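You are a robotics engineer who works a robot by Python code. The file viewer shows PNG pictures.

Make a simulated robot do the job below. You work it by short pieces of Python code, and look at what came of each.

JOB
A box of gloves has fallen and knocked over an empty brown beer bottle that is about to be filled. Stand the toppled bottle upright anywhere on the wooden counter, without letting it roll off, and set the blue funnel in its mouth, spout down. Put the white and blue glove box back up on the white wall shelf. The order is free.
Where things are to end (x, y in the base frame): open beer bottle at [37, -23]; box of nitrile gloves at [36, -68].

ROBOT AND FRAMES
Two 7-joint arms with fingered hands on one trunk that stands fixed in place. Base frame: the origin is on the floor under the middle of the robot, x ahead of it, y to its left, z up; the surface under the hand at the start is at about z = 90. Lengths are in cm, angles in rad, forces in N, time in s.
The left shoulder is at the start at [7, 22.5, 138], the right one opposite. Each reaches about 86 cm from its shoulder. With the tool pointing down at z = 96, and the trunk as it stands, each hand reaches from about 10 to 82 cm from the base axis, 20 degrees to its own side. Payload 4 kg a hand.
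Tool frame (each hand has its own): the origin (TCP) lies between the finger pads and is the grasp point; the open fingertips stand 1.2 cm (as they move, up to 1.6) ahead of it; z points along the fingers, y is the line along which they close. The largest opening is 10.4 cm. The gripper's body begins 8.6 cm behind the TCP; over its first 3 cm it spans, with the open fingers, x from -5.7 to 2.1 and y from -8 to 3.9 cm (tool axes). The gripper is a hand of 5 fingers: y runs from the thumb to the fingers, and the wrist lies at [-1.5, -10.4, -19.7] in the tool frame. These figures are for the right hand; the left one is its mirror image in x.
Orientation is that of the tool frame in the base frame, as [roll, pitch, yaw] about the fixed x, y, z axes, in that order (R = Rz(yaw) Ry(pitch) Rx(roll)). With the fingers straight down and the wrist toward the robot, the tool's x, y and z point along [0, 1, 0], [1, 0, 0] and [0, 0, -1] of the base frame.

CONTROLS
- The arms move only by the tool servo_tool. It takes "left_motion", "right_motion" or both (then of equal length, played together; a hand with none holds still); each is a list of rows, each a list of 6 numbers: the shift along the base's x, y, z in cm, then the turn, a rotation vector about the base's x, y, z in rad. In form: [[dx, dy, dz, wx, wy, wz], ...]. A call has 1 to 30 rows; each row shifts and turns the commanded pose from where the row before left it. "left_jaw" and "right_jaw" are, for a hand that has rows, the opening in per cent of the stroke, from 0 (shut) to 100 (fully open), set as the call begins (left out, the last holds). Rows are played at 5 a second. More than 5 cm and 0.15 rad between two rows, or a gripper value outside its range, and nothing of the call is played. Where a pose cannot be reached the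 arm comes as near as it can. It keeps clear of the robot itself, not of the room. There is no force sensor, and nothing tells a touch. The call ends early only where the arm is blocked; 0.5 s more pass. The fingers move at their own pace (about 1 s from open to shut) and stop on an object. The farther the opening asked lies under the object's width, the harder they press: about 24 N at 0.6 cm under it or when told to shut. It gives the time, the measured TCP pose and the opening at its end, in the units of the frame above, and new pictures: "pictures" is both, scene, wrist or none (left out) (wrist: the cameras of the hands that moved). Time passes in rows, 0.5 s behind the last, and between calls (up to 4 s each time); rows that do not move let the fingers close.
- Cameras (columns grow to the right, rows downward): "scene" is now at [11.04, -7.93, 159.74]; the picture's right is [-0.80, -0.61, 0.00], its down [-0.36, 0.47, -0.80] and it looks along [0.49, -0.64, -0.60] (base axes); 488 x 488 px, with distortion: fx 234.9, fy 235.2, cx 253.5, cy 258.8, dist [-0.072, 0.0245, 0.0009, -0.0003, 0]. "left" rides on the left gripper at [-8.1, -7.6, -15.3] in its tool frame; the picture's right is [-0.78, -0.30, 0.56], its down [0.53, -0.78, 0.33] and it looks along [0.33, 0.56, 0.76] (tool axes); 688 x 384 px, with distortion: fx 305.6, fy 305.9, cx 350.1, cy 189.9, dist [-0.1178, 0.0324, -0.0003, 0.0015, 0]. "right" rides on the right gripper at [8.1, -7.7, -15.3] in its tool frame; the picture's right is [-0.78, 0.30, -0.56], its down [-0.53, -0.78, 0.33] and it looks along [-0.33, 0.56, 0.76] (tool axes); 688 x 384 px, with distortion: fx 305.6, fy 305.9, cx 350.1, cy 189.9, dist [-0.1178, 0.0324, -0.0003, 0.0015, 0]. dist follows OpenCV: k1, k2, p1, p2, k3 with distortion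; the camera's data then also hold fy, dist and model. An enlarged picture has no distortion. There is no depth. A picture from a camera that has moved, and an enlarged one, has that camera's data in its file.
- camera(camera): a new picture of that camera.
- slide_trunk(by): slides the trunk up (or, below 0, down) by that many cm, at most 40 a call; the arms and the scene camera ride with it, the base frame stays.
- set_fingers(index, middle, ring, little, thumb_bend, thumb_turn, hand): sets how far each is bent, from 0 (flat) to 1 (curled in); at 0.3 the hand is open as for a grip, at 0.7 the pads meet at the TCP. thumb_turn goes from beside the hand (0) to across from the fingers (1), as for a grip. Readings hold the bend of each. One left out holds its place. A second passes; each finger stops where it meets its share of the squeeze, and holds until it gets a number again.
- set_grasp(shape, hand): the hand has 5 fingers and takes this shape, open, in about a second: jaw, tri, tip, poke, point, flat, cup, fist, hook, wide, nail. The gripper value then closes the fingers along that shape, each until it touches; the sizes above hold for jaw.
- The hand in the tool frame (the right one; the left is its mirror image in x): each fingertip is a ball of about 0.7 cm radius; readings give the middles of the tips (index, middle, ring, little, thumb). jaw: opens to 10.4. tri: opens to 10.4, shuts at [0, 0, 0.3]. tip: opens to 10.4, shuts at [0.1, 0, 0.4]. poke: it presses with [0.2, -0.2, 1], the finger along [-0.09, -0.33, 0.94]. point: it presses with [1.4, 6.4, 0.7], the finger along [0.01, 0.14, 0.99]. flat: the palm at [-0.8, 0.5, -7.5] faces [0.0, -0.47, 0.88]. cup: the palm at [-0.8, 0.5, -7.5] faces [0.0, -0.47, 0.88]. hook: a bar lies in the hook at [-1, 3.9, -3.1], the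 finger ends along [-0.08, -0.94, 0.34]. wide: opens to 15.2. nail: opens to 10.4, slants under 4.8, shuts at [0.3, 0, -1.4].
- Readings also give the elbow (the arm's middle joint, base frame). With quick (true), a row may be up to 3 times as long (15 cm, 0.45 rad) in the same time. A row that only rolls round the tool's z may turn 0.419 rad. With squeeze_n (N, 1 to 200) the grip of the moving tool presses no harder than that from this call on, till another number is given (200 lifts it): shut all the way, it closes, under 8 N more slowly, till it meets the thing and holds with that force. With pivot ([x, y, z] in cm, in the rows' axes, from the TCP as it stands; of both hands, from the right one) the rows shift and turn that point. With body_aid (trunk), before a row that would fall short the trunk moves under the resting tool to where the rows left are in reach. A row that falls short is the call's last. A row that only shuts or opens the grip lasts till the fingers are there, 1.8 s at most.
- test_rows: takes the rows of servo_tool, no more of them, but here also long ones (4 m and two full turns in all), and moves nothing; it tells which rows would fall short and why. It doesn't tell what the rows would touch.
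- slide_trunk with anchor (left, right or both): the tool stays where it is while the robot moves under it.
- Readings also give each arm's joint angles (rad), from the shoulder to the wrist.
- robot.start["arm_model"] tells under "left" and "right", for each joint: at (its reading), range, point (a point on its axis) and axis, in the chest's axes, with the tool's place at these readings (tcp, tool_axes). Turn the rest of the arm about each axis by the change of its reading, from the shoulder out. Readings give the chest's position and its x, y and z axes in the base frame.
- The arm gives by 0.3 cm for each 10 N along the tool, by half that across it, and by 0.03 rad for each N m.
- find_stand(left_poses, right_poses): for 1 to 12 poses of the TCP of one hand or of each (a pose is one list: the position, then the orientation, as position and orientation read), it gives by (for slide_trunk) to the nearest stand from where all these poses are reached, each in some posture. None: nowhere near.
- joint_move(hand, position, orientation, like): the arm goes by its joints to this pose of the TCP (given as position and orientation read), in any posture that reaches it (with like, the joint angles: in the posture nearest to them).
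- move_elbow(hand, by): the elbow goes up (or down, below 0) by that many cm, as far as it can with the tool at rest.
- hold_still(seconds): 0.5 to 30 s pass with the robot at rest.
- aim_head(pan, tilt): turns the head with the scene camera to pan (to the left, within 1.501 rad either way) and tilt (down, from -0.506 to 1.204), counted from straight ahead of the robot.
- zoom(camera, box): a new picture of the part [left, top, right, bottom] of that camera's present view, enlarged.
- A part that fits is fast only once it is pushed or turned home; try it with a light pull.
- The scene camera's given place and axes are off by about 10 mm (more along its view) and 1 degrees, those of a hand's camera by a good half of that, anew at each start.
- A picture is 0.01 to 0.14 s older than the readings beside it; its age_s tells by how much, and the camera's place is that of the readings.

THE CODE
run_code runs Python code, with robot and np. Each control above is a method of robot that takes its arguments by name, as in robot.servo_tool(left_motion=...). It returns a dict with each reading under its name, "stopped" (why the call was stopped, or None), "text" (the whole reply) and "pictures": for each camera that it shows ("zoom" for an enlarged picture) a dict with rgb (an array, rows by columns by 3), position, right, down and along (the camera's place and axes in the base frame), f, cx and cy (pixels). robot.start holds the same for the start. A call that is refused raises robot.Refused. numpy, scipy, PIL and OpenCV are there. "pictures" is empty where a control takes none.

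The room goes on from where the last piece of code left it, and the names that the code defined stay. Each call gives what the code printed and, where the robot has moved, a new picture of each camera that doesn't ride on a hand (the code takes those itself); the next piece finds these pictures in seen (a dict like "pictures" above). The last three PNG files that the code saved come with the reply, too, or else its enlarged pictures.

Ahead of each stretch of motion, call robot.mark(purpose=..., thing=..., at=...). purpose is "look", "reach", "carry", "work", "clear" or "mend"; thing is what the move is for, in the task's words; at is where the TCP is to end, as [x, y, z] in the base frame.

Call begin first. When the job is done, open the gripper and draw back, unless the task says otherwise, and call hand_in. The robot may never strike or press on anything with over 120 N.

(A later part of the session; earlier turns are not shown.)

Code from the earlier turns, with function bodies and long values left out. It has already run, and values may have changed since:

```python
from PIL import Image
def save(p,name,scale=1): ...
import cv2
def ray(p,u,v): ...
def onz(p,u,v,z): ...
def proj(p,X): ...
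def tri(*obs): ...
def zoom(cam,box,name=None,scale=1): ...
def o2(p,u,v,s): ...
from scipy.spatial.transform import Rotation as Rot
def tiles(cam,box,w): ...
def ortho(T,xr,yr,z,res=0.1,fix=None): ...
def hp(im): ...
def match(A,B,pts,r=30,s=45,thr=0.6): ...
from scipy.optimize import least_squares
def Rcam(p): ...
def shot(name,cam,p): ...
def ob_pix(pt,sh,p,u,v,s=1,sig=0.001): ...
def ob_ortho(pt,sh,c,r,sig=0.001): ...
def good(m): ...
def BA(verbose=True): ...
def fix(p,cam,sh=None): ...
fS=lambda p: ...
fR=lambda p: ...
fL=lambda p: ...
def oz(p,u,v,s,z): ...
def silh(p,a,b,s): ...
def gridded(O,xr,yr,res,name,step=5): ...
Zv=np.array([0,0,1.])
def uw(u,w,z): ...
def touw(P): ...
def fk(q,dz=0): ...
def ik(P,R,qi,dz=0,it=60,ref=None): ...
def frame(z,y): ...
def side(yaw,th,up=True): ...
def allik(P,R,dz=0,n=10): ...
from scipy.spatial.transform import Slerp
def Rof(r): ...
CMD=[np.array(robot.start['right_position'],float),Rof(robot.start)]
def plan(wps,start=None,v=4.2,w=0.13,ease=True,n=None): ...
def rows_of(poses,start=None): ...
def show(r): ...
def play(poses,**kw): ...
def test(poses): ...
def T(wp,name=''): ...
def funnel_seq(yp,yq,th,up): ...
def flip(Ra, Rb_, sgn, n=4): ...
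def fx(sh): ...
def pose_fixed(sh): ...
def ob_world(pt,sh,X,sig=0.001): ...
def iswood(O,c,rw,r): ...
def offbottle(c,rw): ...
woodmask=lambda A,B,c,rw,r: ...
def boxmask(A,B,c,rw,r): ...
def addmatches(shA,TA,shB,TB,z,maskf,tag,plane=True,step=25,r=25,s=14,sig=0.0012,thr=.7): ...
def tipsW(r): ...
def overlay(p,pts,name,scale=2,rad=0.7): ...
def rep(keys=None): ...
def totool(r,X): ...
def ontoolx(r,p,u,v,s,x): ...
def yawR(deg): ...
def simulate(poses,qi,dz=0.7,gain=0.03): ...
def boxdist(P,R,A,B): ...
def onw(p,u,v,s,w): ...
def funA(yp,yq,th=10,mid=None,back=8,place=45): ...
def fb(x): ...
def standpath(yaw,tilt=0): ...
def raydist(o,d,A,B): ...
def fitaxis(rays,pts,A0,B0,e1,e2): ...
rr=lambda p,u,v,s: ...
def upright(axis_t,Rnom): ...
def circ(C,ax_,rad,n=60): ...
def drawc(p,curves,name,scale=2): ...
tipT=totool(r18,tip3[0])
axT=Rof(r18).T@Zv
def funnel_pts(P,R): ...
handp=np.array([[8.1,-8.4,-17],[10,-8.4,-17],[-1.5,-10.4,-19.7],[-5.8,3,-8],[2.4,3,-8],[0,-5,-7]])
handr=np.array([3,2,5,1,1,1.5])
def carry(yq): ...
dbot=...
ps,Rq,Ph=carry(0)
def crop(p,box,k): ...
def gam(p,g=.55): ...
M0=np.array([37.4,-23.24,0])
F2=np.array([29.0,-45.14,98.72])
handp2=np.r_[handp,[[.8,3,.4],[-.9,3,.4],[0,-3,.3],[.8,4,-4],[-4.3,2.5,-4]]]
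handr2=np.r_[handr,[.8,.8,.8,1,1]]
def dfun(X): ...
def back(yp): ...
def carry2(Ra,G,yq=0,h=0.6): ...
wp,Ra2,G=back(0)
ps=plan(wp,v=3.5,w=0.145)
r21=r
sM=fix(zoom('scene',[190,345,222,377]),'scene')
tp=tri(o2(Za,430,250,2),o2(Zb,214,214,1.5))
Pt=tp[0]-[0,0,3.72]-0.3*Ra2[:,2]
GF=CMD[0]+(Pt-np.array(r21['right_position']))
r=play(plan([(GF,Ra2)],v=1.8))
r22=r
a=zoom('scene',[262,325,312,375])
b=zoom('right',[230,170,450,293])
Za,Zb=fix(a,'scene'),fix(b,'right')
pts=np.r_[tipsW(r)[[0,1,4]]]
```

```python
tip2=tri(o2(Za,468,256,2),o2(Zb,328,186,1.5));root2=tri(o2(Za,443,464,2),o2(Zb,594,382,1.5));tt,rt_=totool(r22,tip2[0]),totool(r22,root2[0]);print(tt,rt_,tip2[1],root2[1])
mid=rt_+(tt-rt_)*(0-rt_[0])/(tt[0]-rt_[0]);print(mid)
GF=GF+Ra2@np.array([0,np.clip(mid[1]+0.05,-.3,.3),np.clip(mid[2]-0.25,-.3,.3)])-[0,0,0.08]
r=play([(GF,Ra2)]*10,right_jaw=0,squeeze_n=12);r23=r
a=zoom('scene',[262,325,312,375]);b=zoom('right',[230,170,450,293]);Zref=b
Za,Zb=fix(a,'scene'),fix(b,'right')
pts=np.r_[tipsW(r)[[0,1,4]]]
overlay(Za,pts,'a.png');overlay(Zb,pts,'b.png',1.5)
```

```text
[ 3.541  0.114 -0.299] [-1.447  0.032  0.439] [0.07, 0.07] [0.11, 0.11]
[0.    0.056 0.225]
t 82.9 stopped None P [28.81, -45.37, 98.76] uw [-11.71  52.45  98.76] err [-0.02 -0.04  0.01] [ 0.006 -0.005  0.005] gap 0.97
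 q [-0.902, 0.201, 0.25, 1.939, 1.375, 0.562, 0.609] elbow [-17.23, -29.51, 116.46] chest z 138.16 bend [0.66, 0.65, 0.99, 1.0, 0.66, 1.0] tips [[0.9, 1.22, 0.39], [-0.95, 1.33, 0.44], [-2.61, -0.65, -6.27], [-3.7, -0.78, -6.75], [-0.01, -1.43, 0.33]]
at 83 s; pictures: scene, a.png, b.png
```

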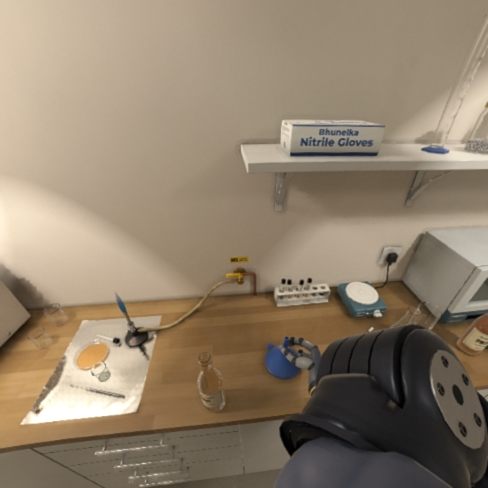

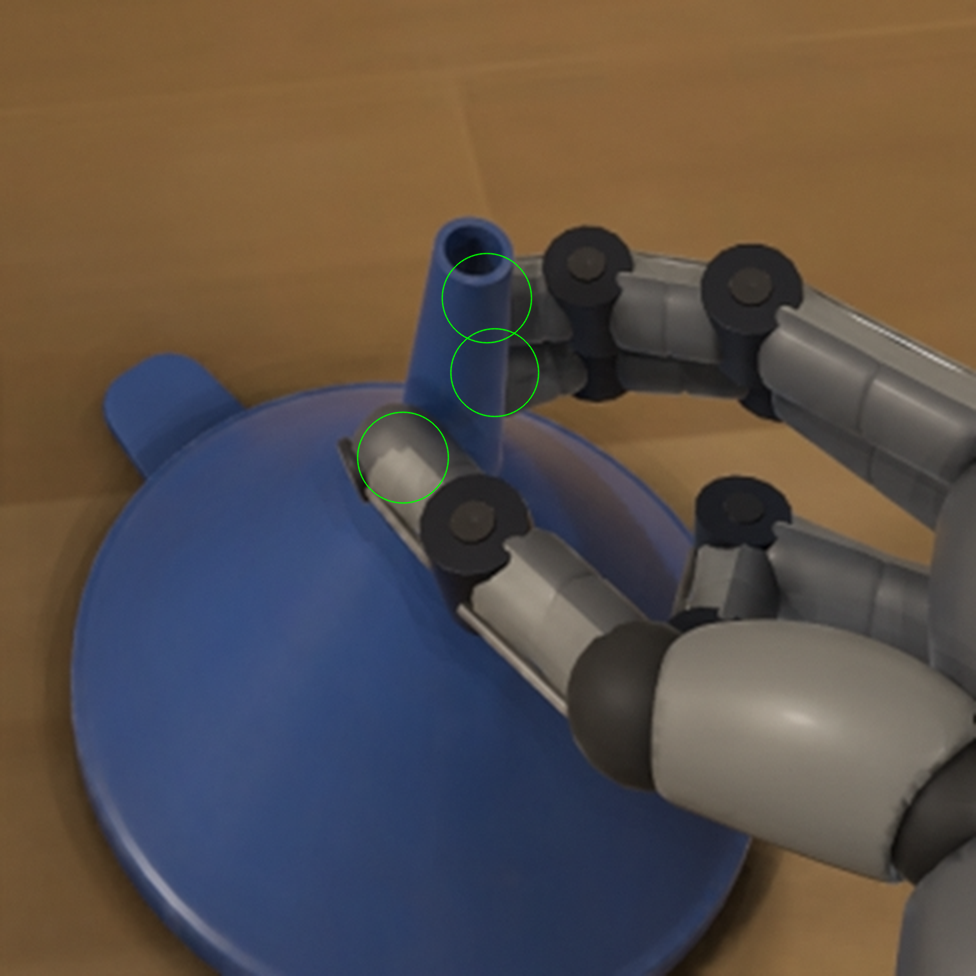

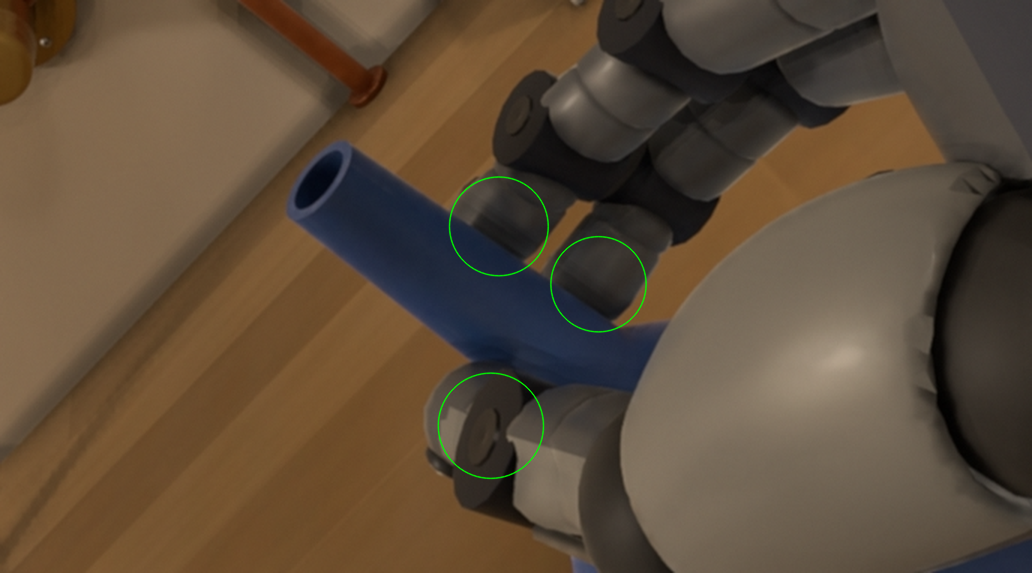

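```python
tip3=tri(o2(Za,474,250,2),o2(Zb,320,180,1.5));tipT=totool(r23,tip3[0]);axT=Rof(r23).T@Zv;print(tipT,axT,tip3[1])
Rq=upright(-axT,side(0,-10,False));Ph=np.array([37.38,-22.95,113.4])-Rq@tipT;Rr=flip(Ra2,Rq,-1,8)
wp=[(GF+[0,0,4],Ra2),(GF+[0.5,0,11],Rr[0]),(GF+[2,1,17],Rr[2]),(np.array([33,-40,119.5]),Rr[4]),(np.array([35.5,-33,121]),Rr[6]),(Ph+[-0.3,-2.5,3.3],Rq),(Ph+[0,0,1.5],Rq)]
ps=plan(wp,v=3.0,w=0.145)+[(Ph+[0,0,.6],Rq),(Ph,Rq)]
F_=np.array([funnel_pts(P,R) for P,R in ps]);Hh=np.array([P+handp@R.T for P,R in ps]);hz=(Hh[...,2]-handr).min(1)
print(len(ps),hz.round(0),dbot(F_).min(1).round(0),(dbot(Hh)-handr).min().round(1))
rt=robot.test_rows(right_motion=rows_of(ps));print(rt['text'][:300])
if 'every row' in rt['text'] and hz.min()>94.5:
    robot.mark(purpose='carry',thing='blue funnel',at=[float(x) for x in Ph-[0,0,2.5]])
    r=play(ps,pictures='both');r24=r
    def look():
        global Za,Zb,Zw
        Za=gam(fix(zoom('scene',[188,332,224,368]),'scene'));Zb=fix(zoom('right',[230,150,410,250]),'right');Zw=fix(zoom('scene',[155,275,245,365]),'scene')
        drawc(Za,[circ(M0+Zv*z,Zv,.6+.047*(z-113.3),30) for z in (113.3,115,116.5,118)],'a.png');save(Zb,'b.png',1.5);save(Zw,'c.png',2)
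    look()
```

```text
[ 3.743 -0.081 -0.418] [ 0.986 -0.006 -0.169] [0.03, 0.03]
28 [ 95.  98. 101. 102. 102. 102. 102. 102. 101. 101. 102. 102. 103. 103.
 104. 105. 105. 104. 104. 104. 104. 105. 105. 106. 105. 104. 103. 102.] [16. 17. 18. 19. 20. 21. 21. 21. 20. 20. 19. 18. 18. 17. 16. 15. 14. 13.
 13. 12. 10.  9.  7.  5.  3.  3.  2.  1.] 7.5
every row is in reach
right fingertips at the last pose, as now bent (base frame): [[37.6, -21.6, 116.3], [37.4, -21.5, 118.1], [30.6, -23.5, 118.6], [29.9, -23.6, 119.6], [37.4, -24.2, 117.2]]
t 89.1 stopped None P [37.19, -22.77, 117.21] uw [ 10.2   42.4  117.21] err [0.03 0.12 0.05] [ 0.005 -0.002 -0.005] gap 0.97
 q [-0.874, 0.628, 0.187, 2.389, -0.396, 0.389, -0.721] elbow [-12.31, -42.15, 119.89] chest z 138.19 bend [0.66, 0.65, 1.0, 1.0, 0.66, 1.0] tips [[0.9, 1.22, 0.39], [-0.89, 1.3, 0.41], [-2.5, -0.43, -6.49], [-3.77, -0.68, -6.98], [-0.01, -1.43, 0.33]]
at 89 s; pictures: scene, a.png, b.png, c.png
```

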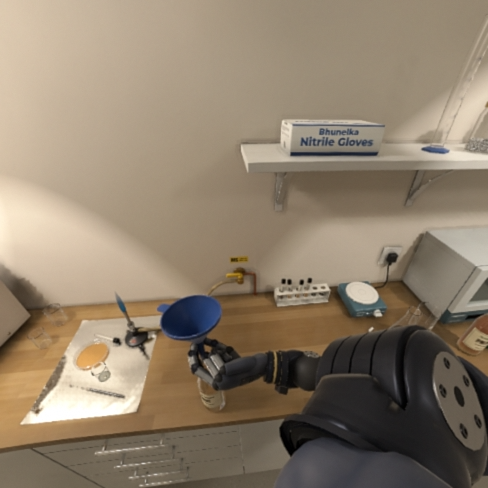

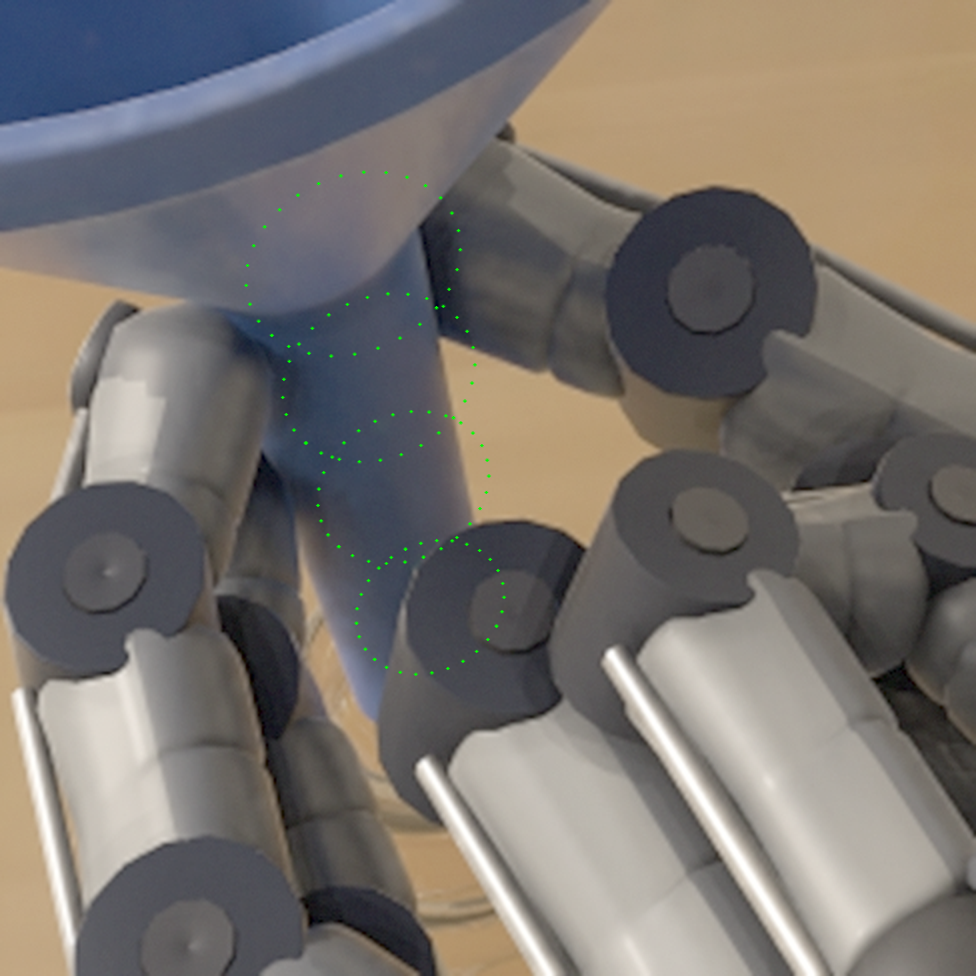

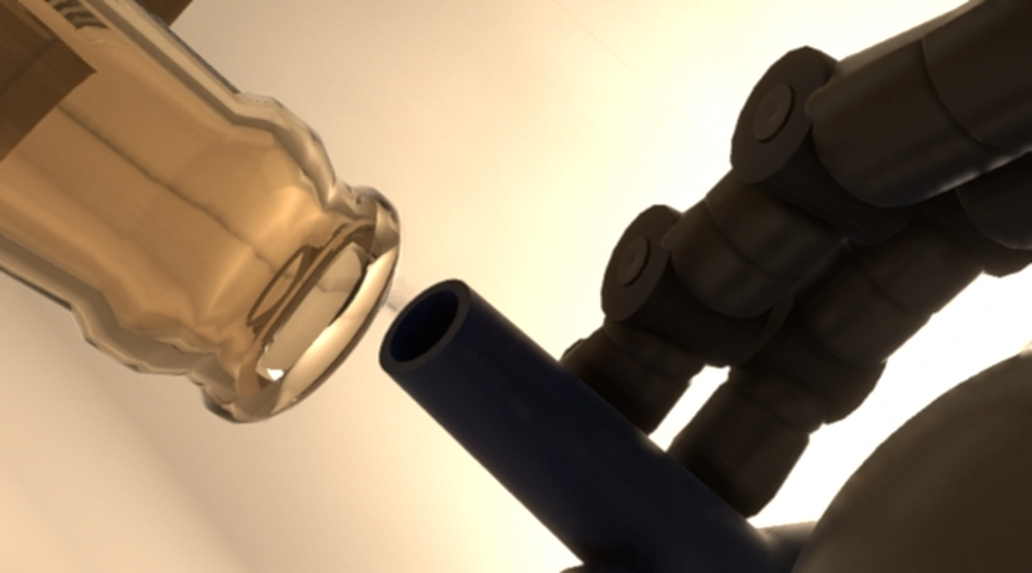

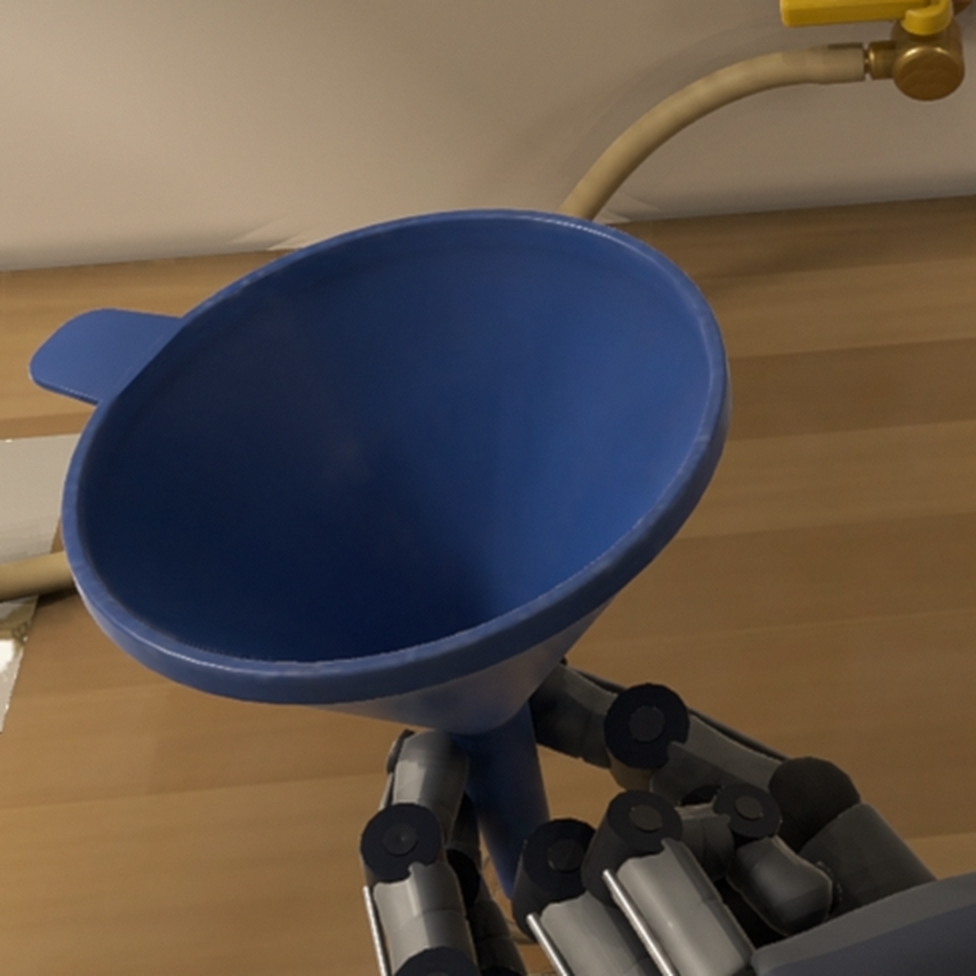

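```python
def fitfunnel(edges,tipray,rim,r):
    R=Rof(r);P=np.array(r['right_position']);t0=P+R@tipT
    def f(x):
        t=t0+x[:3];a=np.array([x[3],x[4],1.]);a/=np.linalg.norm(a);res=[]
        for o,d in edges:
            n=np.cross(d,a);n/=np.linalg.norm(n);s=np.linalg.lstsq(np.c_[a,-d],o-t,rcond=None)[0][0]
            res.append(abs((o-t)@n)-(.6+x[5]+.047*s))
        o,d=tipray;res+=list(1.5*np.cross(t-o,d))
        C=t+12.55*a
        for o,d in rim:
            X=o+d*((C-o)@a)/(d@a);res.append(.7*(np.linalg.norm(X-C)-5.7-x[6]))
        return np.r_[res,x[5]*.5,x[6]*.3]
    s=least_squares(f,np.zeros(7));print('res',s.fun.round(2));return t0+s.x[:3],s.x[3:],t0
edges=[rr(Za,*uv,2) for uv in ((297,500),(318,600),(440,345),(470,520))]+[rr(Zb,*uv,1.5) for uv in ((480,296),(700,470),(395,382),(580,560))]
rim=[rr(Zw,*uv,2) for uv in ((480,210),(600,226),(715,320),(726,380),(63,505),(130,372),(300,248),(130,628),(300,672),(520,617),(660,508))]
t,tilt,t0=fitfunnel(edges,rr(Zb,425,327,1.5),rim,r24);print('tip',t,'tilt',tilt,'model tip',t0)
Mpx=proj(sM,M0+Zv*112.2)
mo=tri((sM,*Mpx),o2(Zb,305,305,1.5));print('mouth',mo)
drawc(Zb,[circ(mo[0],Zv,1.32,50),circ(mo[0]+Zv*.25,Zv,1.15,50),circ(t,Zv,.6,24),circ(np.r_[t[:2],mo[0][2]+.25],Zv,.6,24)],'b.png',1.5)
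drawc(Za,[circ(mo[0],Zv,1.32,50),circ(t,Zv,.6,24)],'a.png')
```

```text
res [-0.11  0.   -0.   -0.03 -0.    0.13  0.02 -0.01 -0.03  0.05 -0.01  0.03
 -0.01 -0.01  0.02  0.01 -0.06  0.08 -0.02  0.01  0.01 -0.05 -0.01 -0.01]
tip [ 36.685 -22.677 113.551] tilt [ 0.129 -0.036 -0.022 -0.031] model tip [ 37.417 -22.81  113.45 ]
mouth (array([ 37.19, -23.06, 112.51]), [0.07, 0.07])
at 89 s; pictures: b.png, a.png
```

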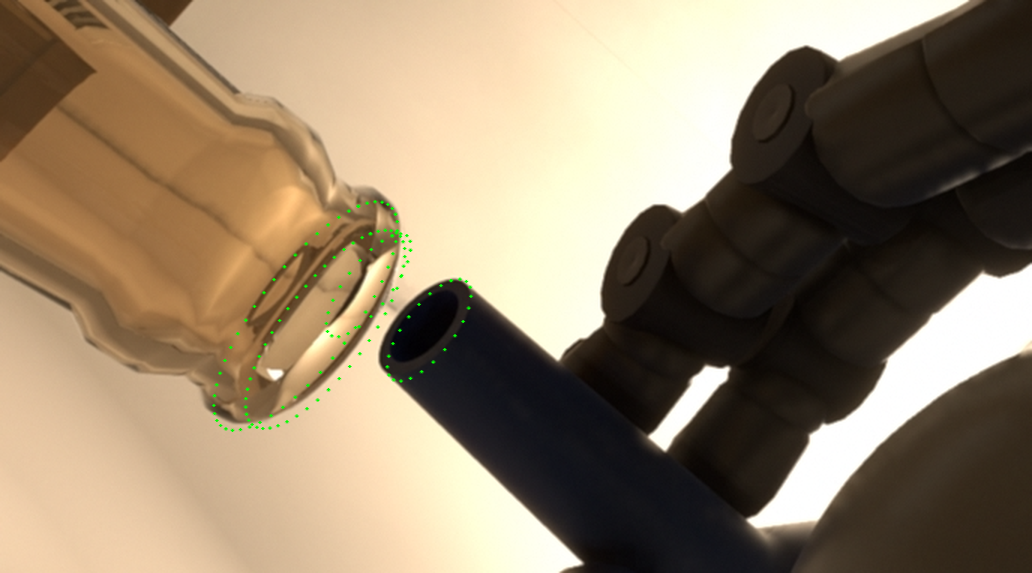

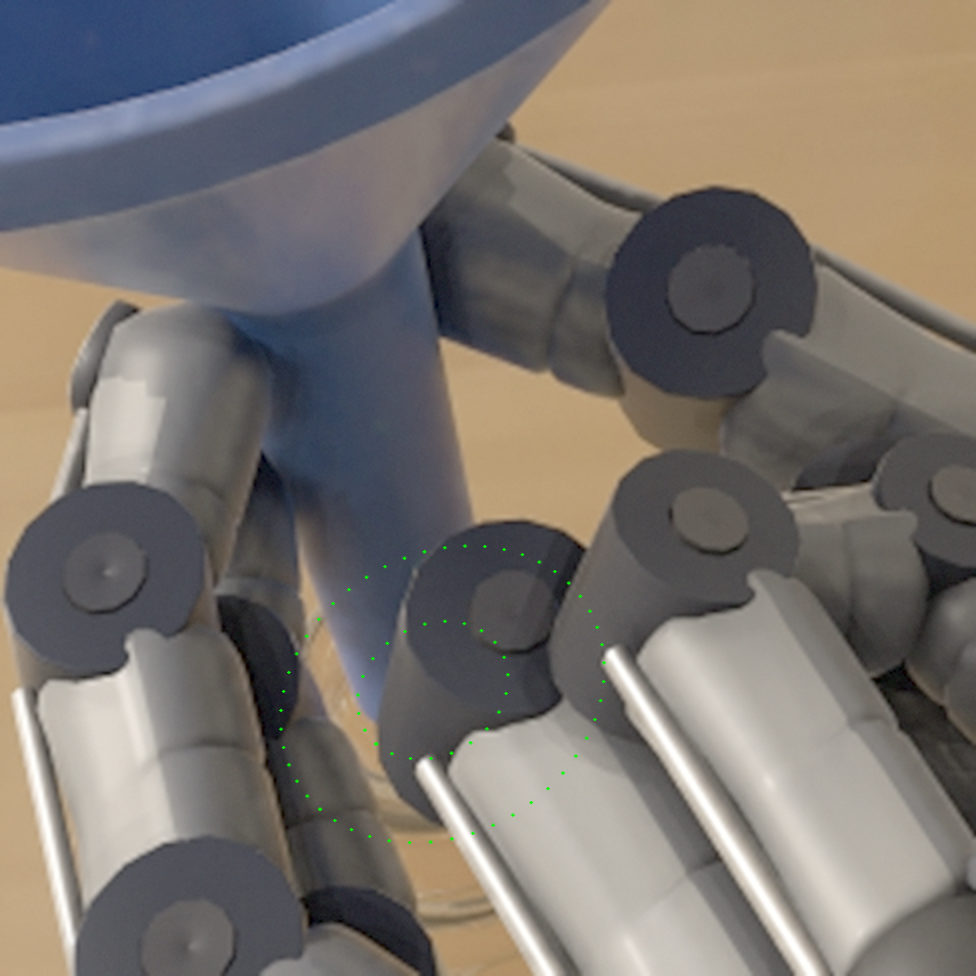

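```python
Zb_old=Zb
Zb2=fix(zoom('right',[230,150,410,250]),'right');print('change',np.abs(cv2.GaussianBlur(Zb2['rgb'],(0,0),2).astype(int)-cv2.GaussianBlur(Zb['rgb'],(0,0),2)).max())
R24=Rof(r24);P24=np.array(r24['right_position'])
aup=np.array([tilt[0],tilt[1],1]);aup/=np.linalg.norm(aup)
tipT=totool(r24,t);axT=-R24.T@aup;print(tipT,axT)
Rn=upright(-axT,R24);dR=Rn@R24.T
MO=np.array([37.17,-23.0,112.7])
Pn=MO+[0,0,.4]-Rn@tipT
Pc=CMD[0]+(Pn-P24);Rc=dR@CMD[1];print(Pn-P24,Rot.from_matrix(dR).as_rotvec())
sl=Slerp([0,1],Rot.from_matrix([CMD[1],Rc]))
ps=[(CMD[0]+(Pc-CMD[0])*.6+[0,0,.15],sl(.6).as_matrix()),(Pc,Rc)]
rt=robot.test_rows(right_motion=rows_of(ps));print(rt['text'][:100])
if 'every row' in rt['text']:
    r=play(ps);r25=r
    Za=gam(fix(zoom('scene',[188,332,224,368]),'scene'));Zb=fix(zoom('right',[230,150,410,250]),'right');Zw=fix(zoom('scene',[155,275,245,365]),'scene')
    R=Rof(r);tp=np.array(r['right_position'])+R@tipT;aa=-R@axT;print(tp,aa)
    drawc(Za,[circ(tp+aa*z,aa,.58+.047*z,30) for z in (0,1.7,3.4,5.1)],'a.png');drawc(Zb,[circ(tp+aa*z,aa,.58+.047*z,20) for z in (0,3)],'b.png',1.5);drawc(Zw,[circ(tp+aa*12.55,aa,5.67,80)],'c.png',2)
```

```text
change 22
[ 3.52   0.049 -1.122] [ 0.955  0.024 -0.295]
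[ 0.014 -0.192 -0.416] [-0.036 -0.128 -0.   ]
every row is in reach
right fingertips at the last pose, as now bent (base frame): [[37.8, -21.8, 11
t 89.9 stopped None P [37.12, -22.85, 116.76] uw [ 10.09  42.41 116.76] err [-0.05  0.23  0.02] [ 0.001  0.002 -0.004] gap 0.97
 q [-0.824, 0.541, 0.169, 2.306, -0.436, 0.531, -0.826] elbow [-12.47, -39.77, 117.6] chest z 138.19 bend [0.66, 0.65, 1.0, 1.0, 0.66, 1.0] tips [[0.9, 1.22, 0.39], [-0.89, 1.3, 0.41], [-2.5, -0.43, -6.49], [-3.77, -0.68, -6.98], [-0.01, -1.43, 0.33]]
[ 37.071 -22.906 113.066] [0.004 0.005 1.   ]
at 90 s; pictures: scene, a.png, b.png, c.png
```

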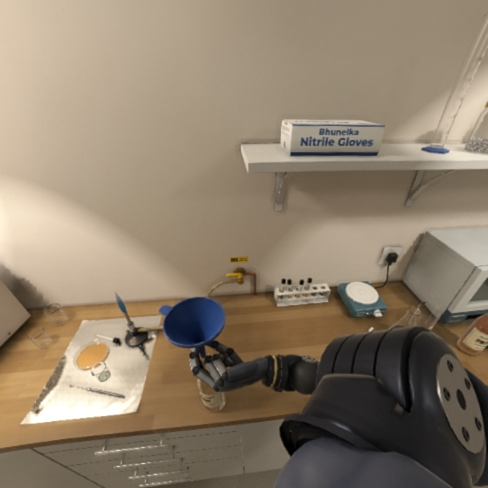

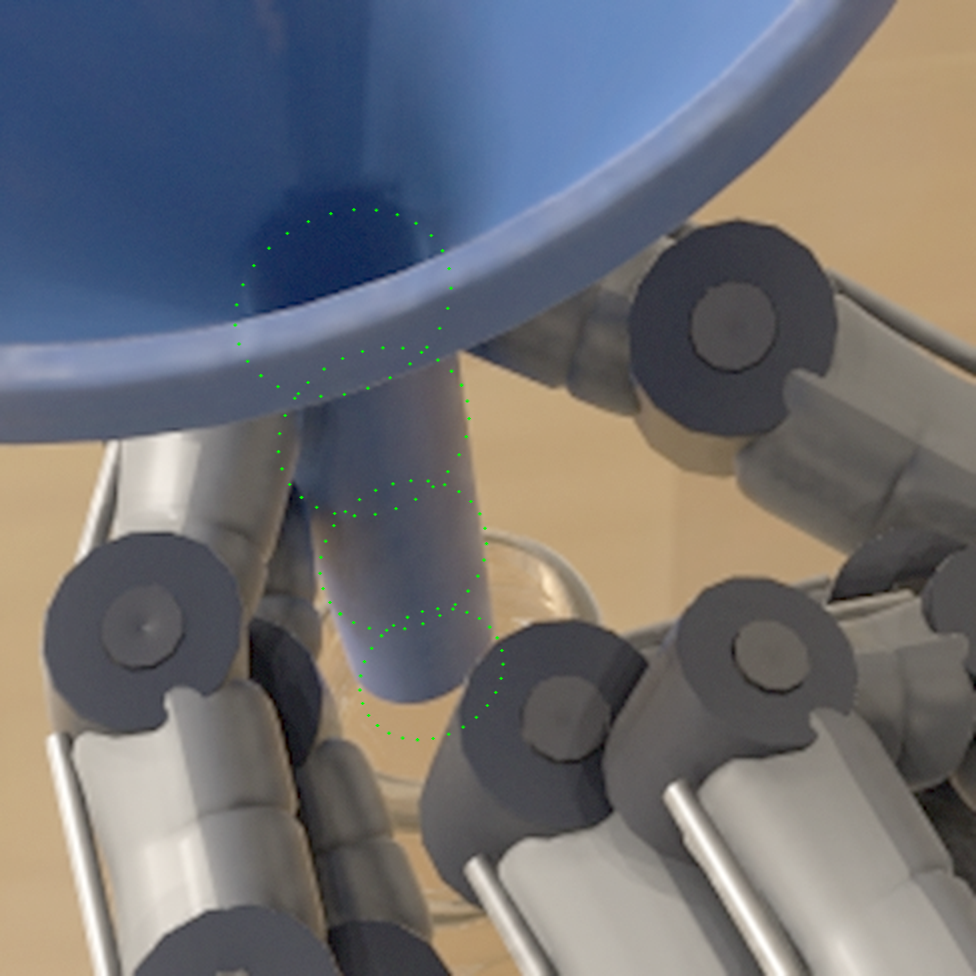

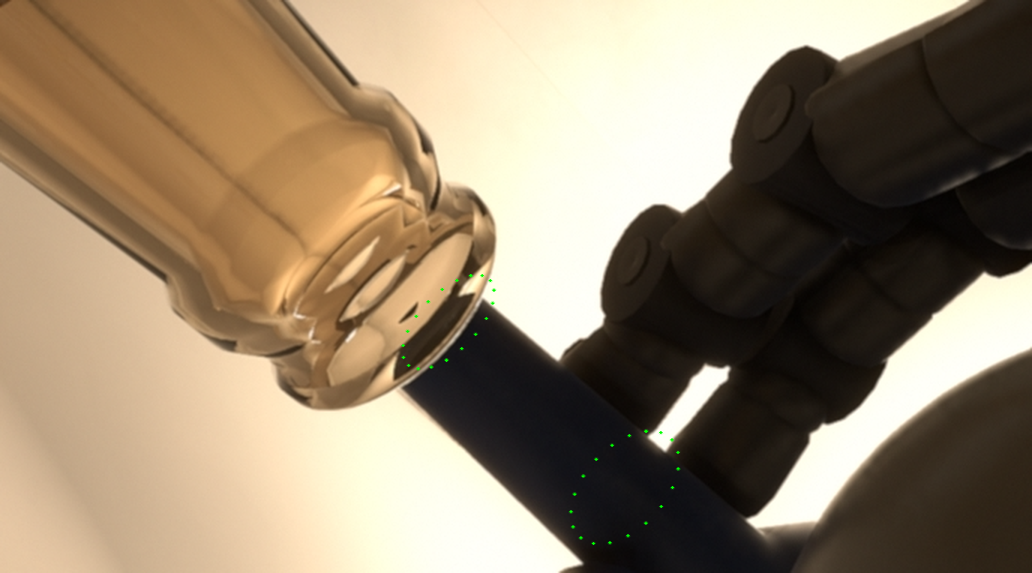

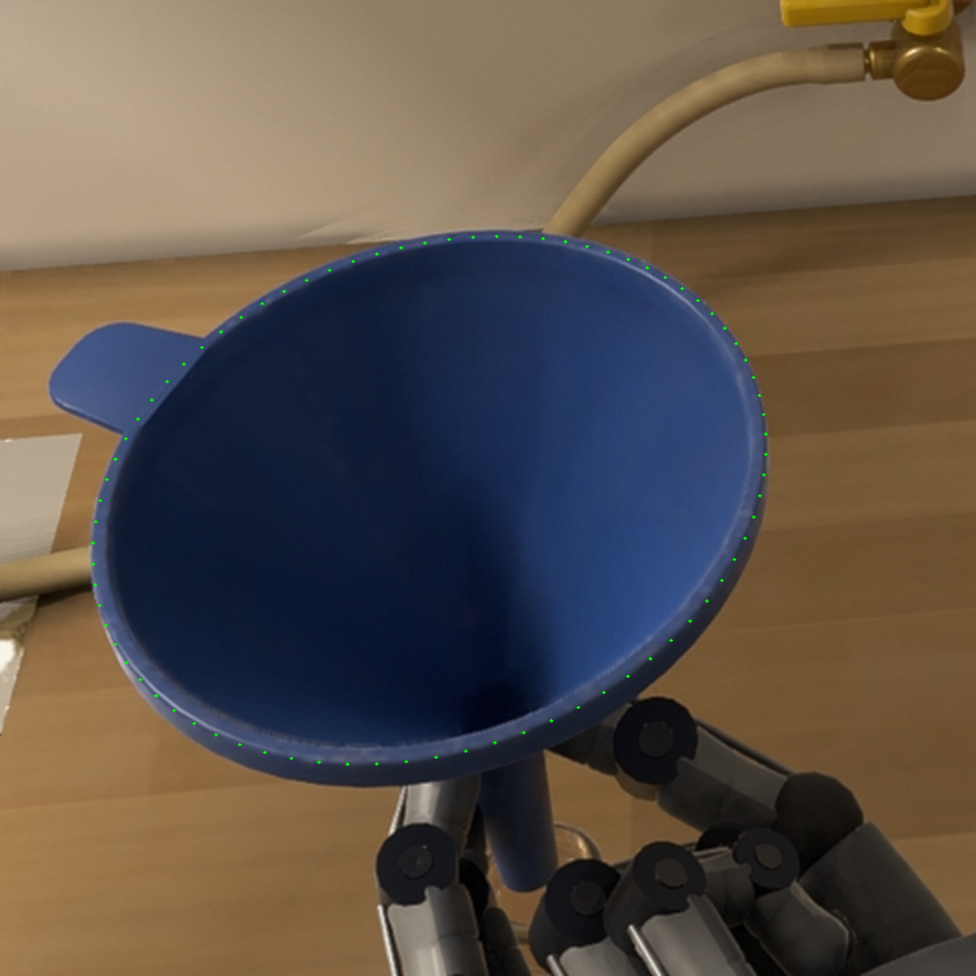

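```python
tt=tri(o2(Za,425,634,2),o2(Zb,425,327,1.5));mo=tri((sM,*Mpx),o2(Zb,384,297,1.5));print('tip',tt,'mouth',mo,'offset',tt[0]-mo[0])
# offsets across each camera's line of sight
for nm,Z,pt,pm,s in (('scene',Za,(425,634),None,2),('right',Zb,(425,327),(384,297),1.5)):
    o,d=rr(Z,*pt,s);dm=(rr(Z,*pm,s)[1] if pm else (M0+Zv*112.2-o)/np.linalg.norm(M0+Zv*112.2-o))
    L=np.linalg.norm((mo[0]-o)[:2]);ang=np.arctan2(d[1],d[0])-np.arctan2(dm[1],dm[0]);print(nm,'left dir',np.array([-d[1],d[0]])/np.hypot(d[0],d[1]),'tip left of mouth by',round(L*ang,3))
drawc(Za,[circ(M0+Zv*112.2,Zv,1.32,50),circ(oz(Za,425,634,2,tt[0][2]),Zv,.58,24)],'a.png')
X=onz(*o2(Zb,384,297,1.5),mo[0][2]);drawc(Zb,[circ(X,Zv,1.32,50)],'b.png',1.5)
```

```text
tip (array([ 37.34, -23.04, 113.06]), [0.07, 0.07]) mouth (array([ 37.26, -23.13, 112.42]), [0.04, 0.04]) offset [0.08 0.09 0.64]
scene left dir [0.507 0.862] tip left of mouth by 0.099
right left dir [-0.528  0.849] tip left of mouth by 0.057
at 90 s; pictures: a.png, b.png
```

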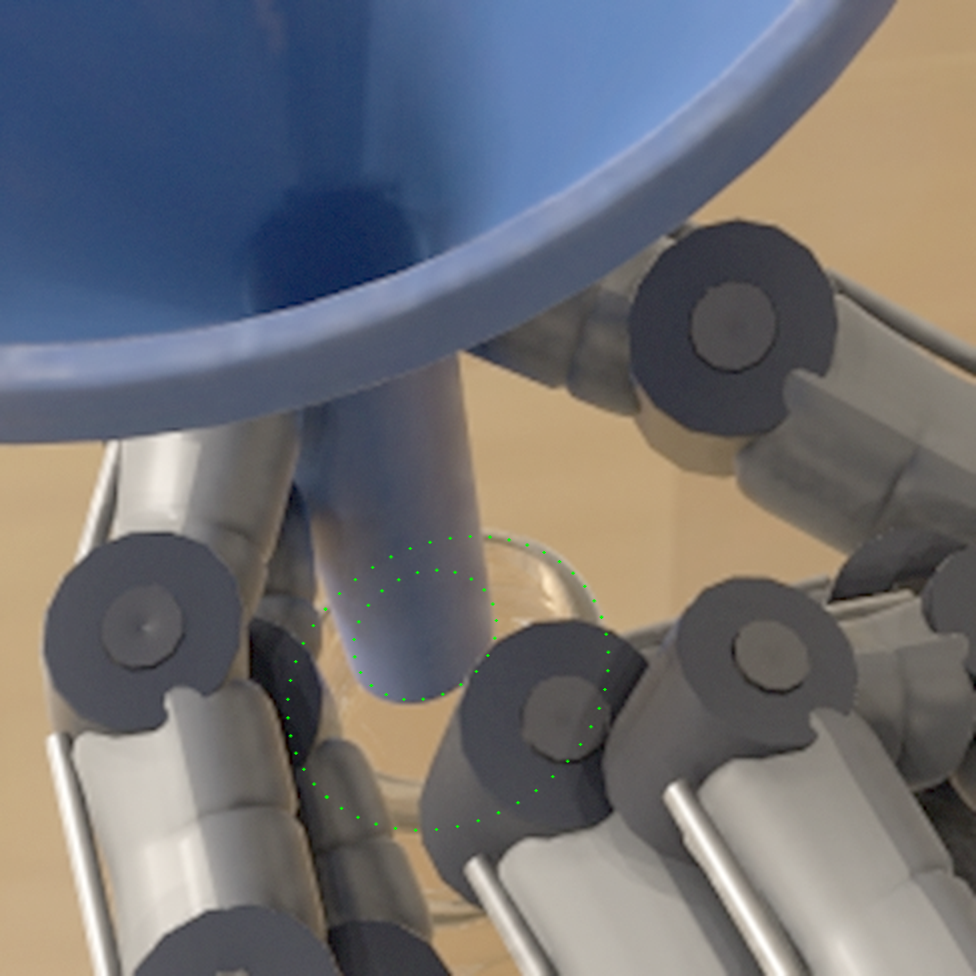

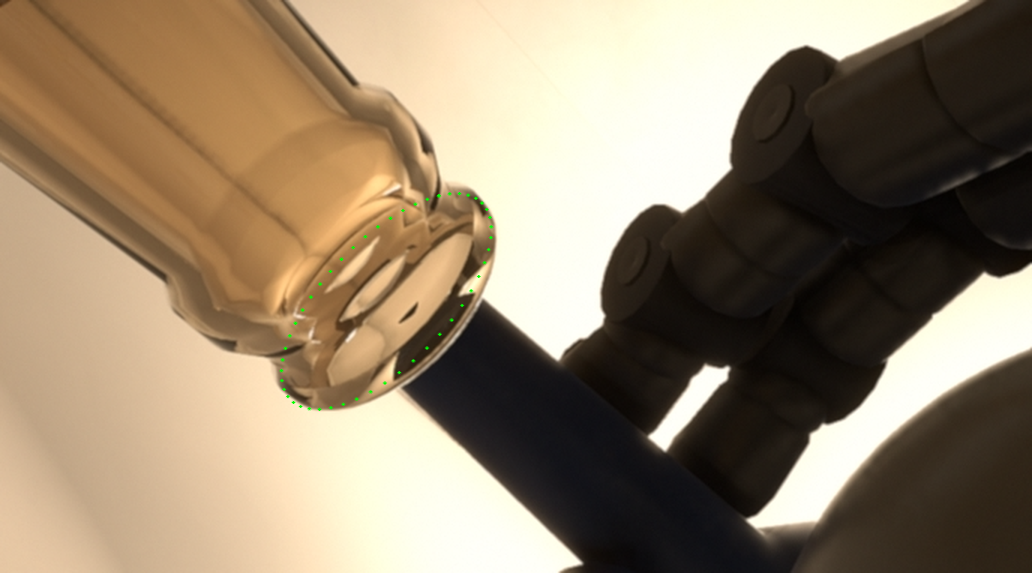

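```python
C1=CMD[0]+np.array([-0.04,-0.06,0]);Zprev=Zb
r=play([(C1-[0,0,z],Rc) for z in (0.25,0.55,0.8)]);r26=r
Za=gam(fix(zoom('scene',[188,332,224,368]),'scene'));Zb=fix(zoom('right',[230,150,410,250]),'right');Zw=fix(zoom('scene',[155,275,245,365]),'scene')
R=Rof(r);tp=np.array(r['right_position'])+R@tipT;aa=-R@axT;print(tp,aa)
save(Za,'a.png',2);Image.fromarray(np.vstack([gam(Zprev)['rgb'],gam(Zb)['rgb']])).save('b.png');drawc(Zw,[circ(tp+aa*12.55,aa,5.67,80)],'c.png',2)
```

```text
t 90.8 stopped None P [37.21, -22.98, 115.95] uw [ 10.06  42.56 115.95] err [0.08 0.16 0.01] [ 0.003  0.002 -0.003] gap 0.97
 q [-0.817, 0.532, 0.164, 2.281, -0.436, 0.552, -0.833] elbow [-12.21, -39.53, 117.17] chest z 138.19 bend [0.66, 0.65, 1.0, 1.0, 0.66, 1.0] tips [[0.9, 1.22, 0.39], [-0.89, 1.3, 0.41], [-2.5, -0.43, -6.49], [-3.77, -0.68, -6.98], [-0.01, -1.43, 0.33]]
[ 37.162 -23.03  112.256] [0.004 0.003 1.   ]
at 91 s; pictures: scene, a.png, b.png, c.png
```

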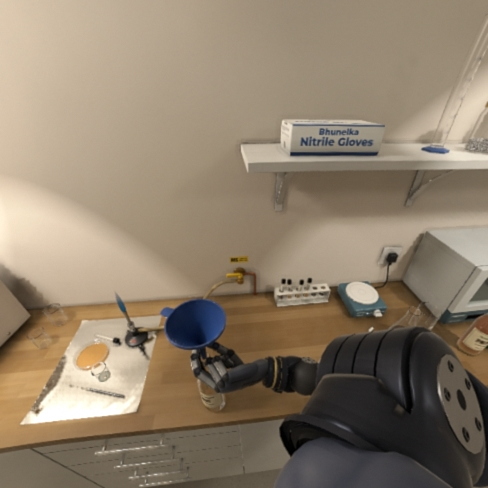

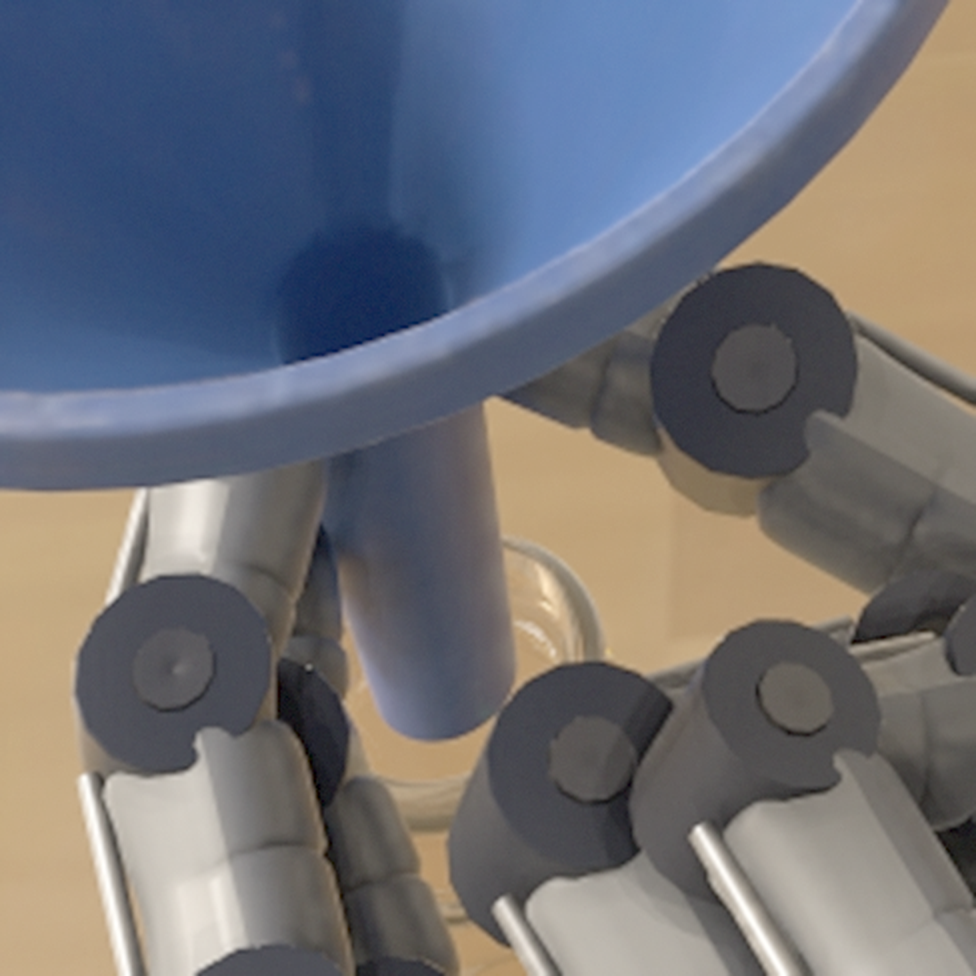

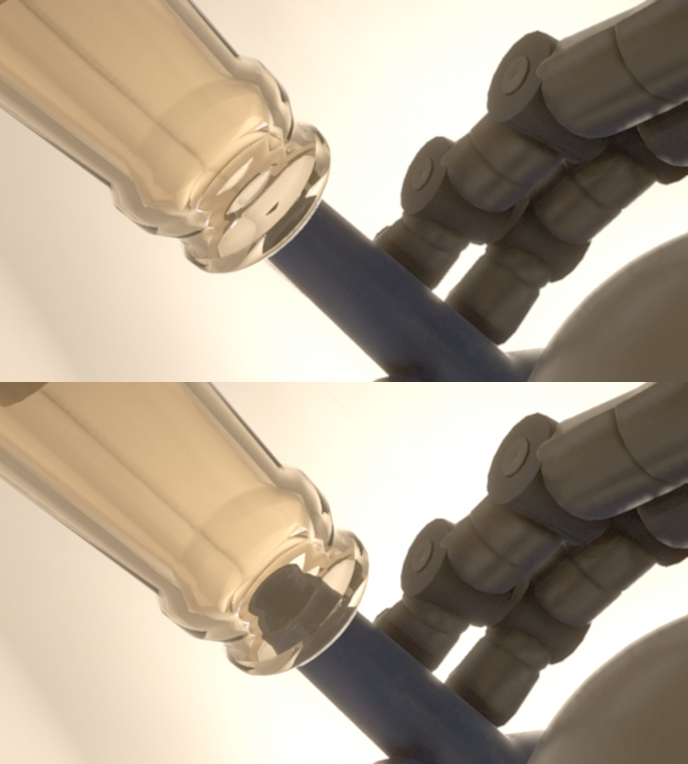

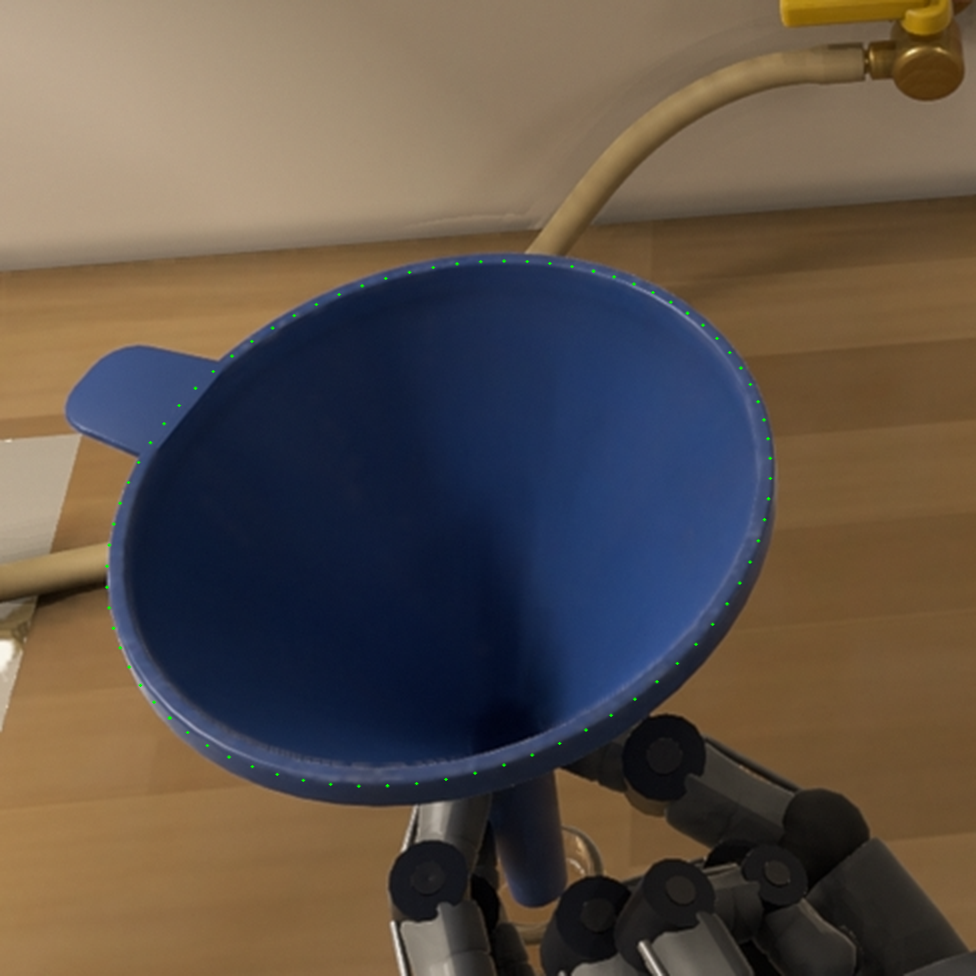

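```python
Zprev=Zb
r=play([(C1-[0,0,z],Rc) for z in (1.2,1.6,1.95,2.15)]);r27=r
Za=gam(fix(zoom('scene',[188,332,224,368]),'scene'));Zb=fix(zoom('right',[230,150,410,250]),'right');Zw=fix(zoom('scene',[155,285,265,415]),'scene')
R=Rof(r);tp=np.array(r['right_position'])+R@tipT;aa=-R@axT;print(tp,aa)
save(Za,'a.png',2);save(gam(Zb,.7),'b.png',1.5);drawc(Zw,[circ(tp+aa*12.55,aa,5.67,80),circ(M0+Zv*90.3,Zv,3.03)],'c.png',2)
```

```text
t 92.0 stopped None P [37.08, -23.11, 114.53] uw [  9.88  42.56 114.53] err [-0.05  0.03 -0.06] [ 0.001  0.002 -0.004] gap 0.97
 q [-0.803, 0.513, 0.147, 2.238, -0.443, 0.583, -0.852] elbow [-12.3, -38.84, 116.86] chest z 138.19 bend [0.66, 0.65, 1.0, 1.0, 0.66, 1.0] tips [[0.9, 1.22, 0.39], [-0.89, 1.3, 0.41], [-2.5, -0.43, -6.49], [-3.77, -0.68, -6.98], [-0.01, -1.43, 0.33]]
[ 37.031 -23.166 110.836] [0.004 0.005 1.   ]
at 92 s; pictures: scene, a.png, b.png, c.png
```

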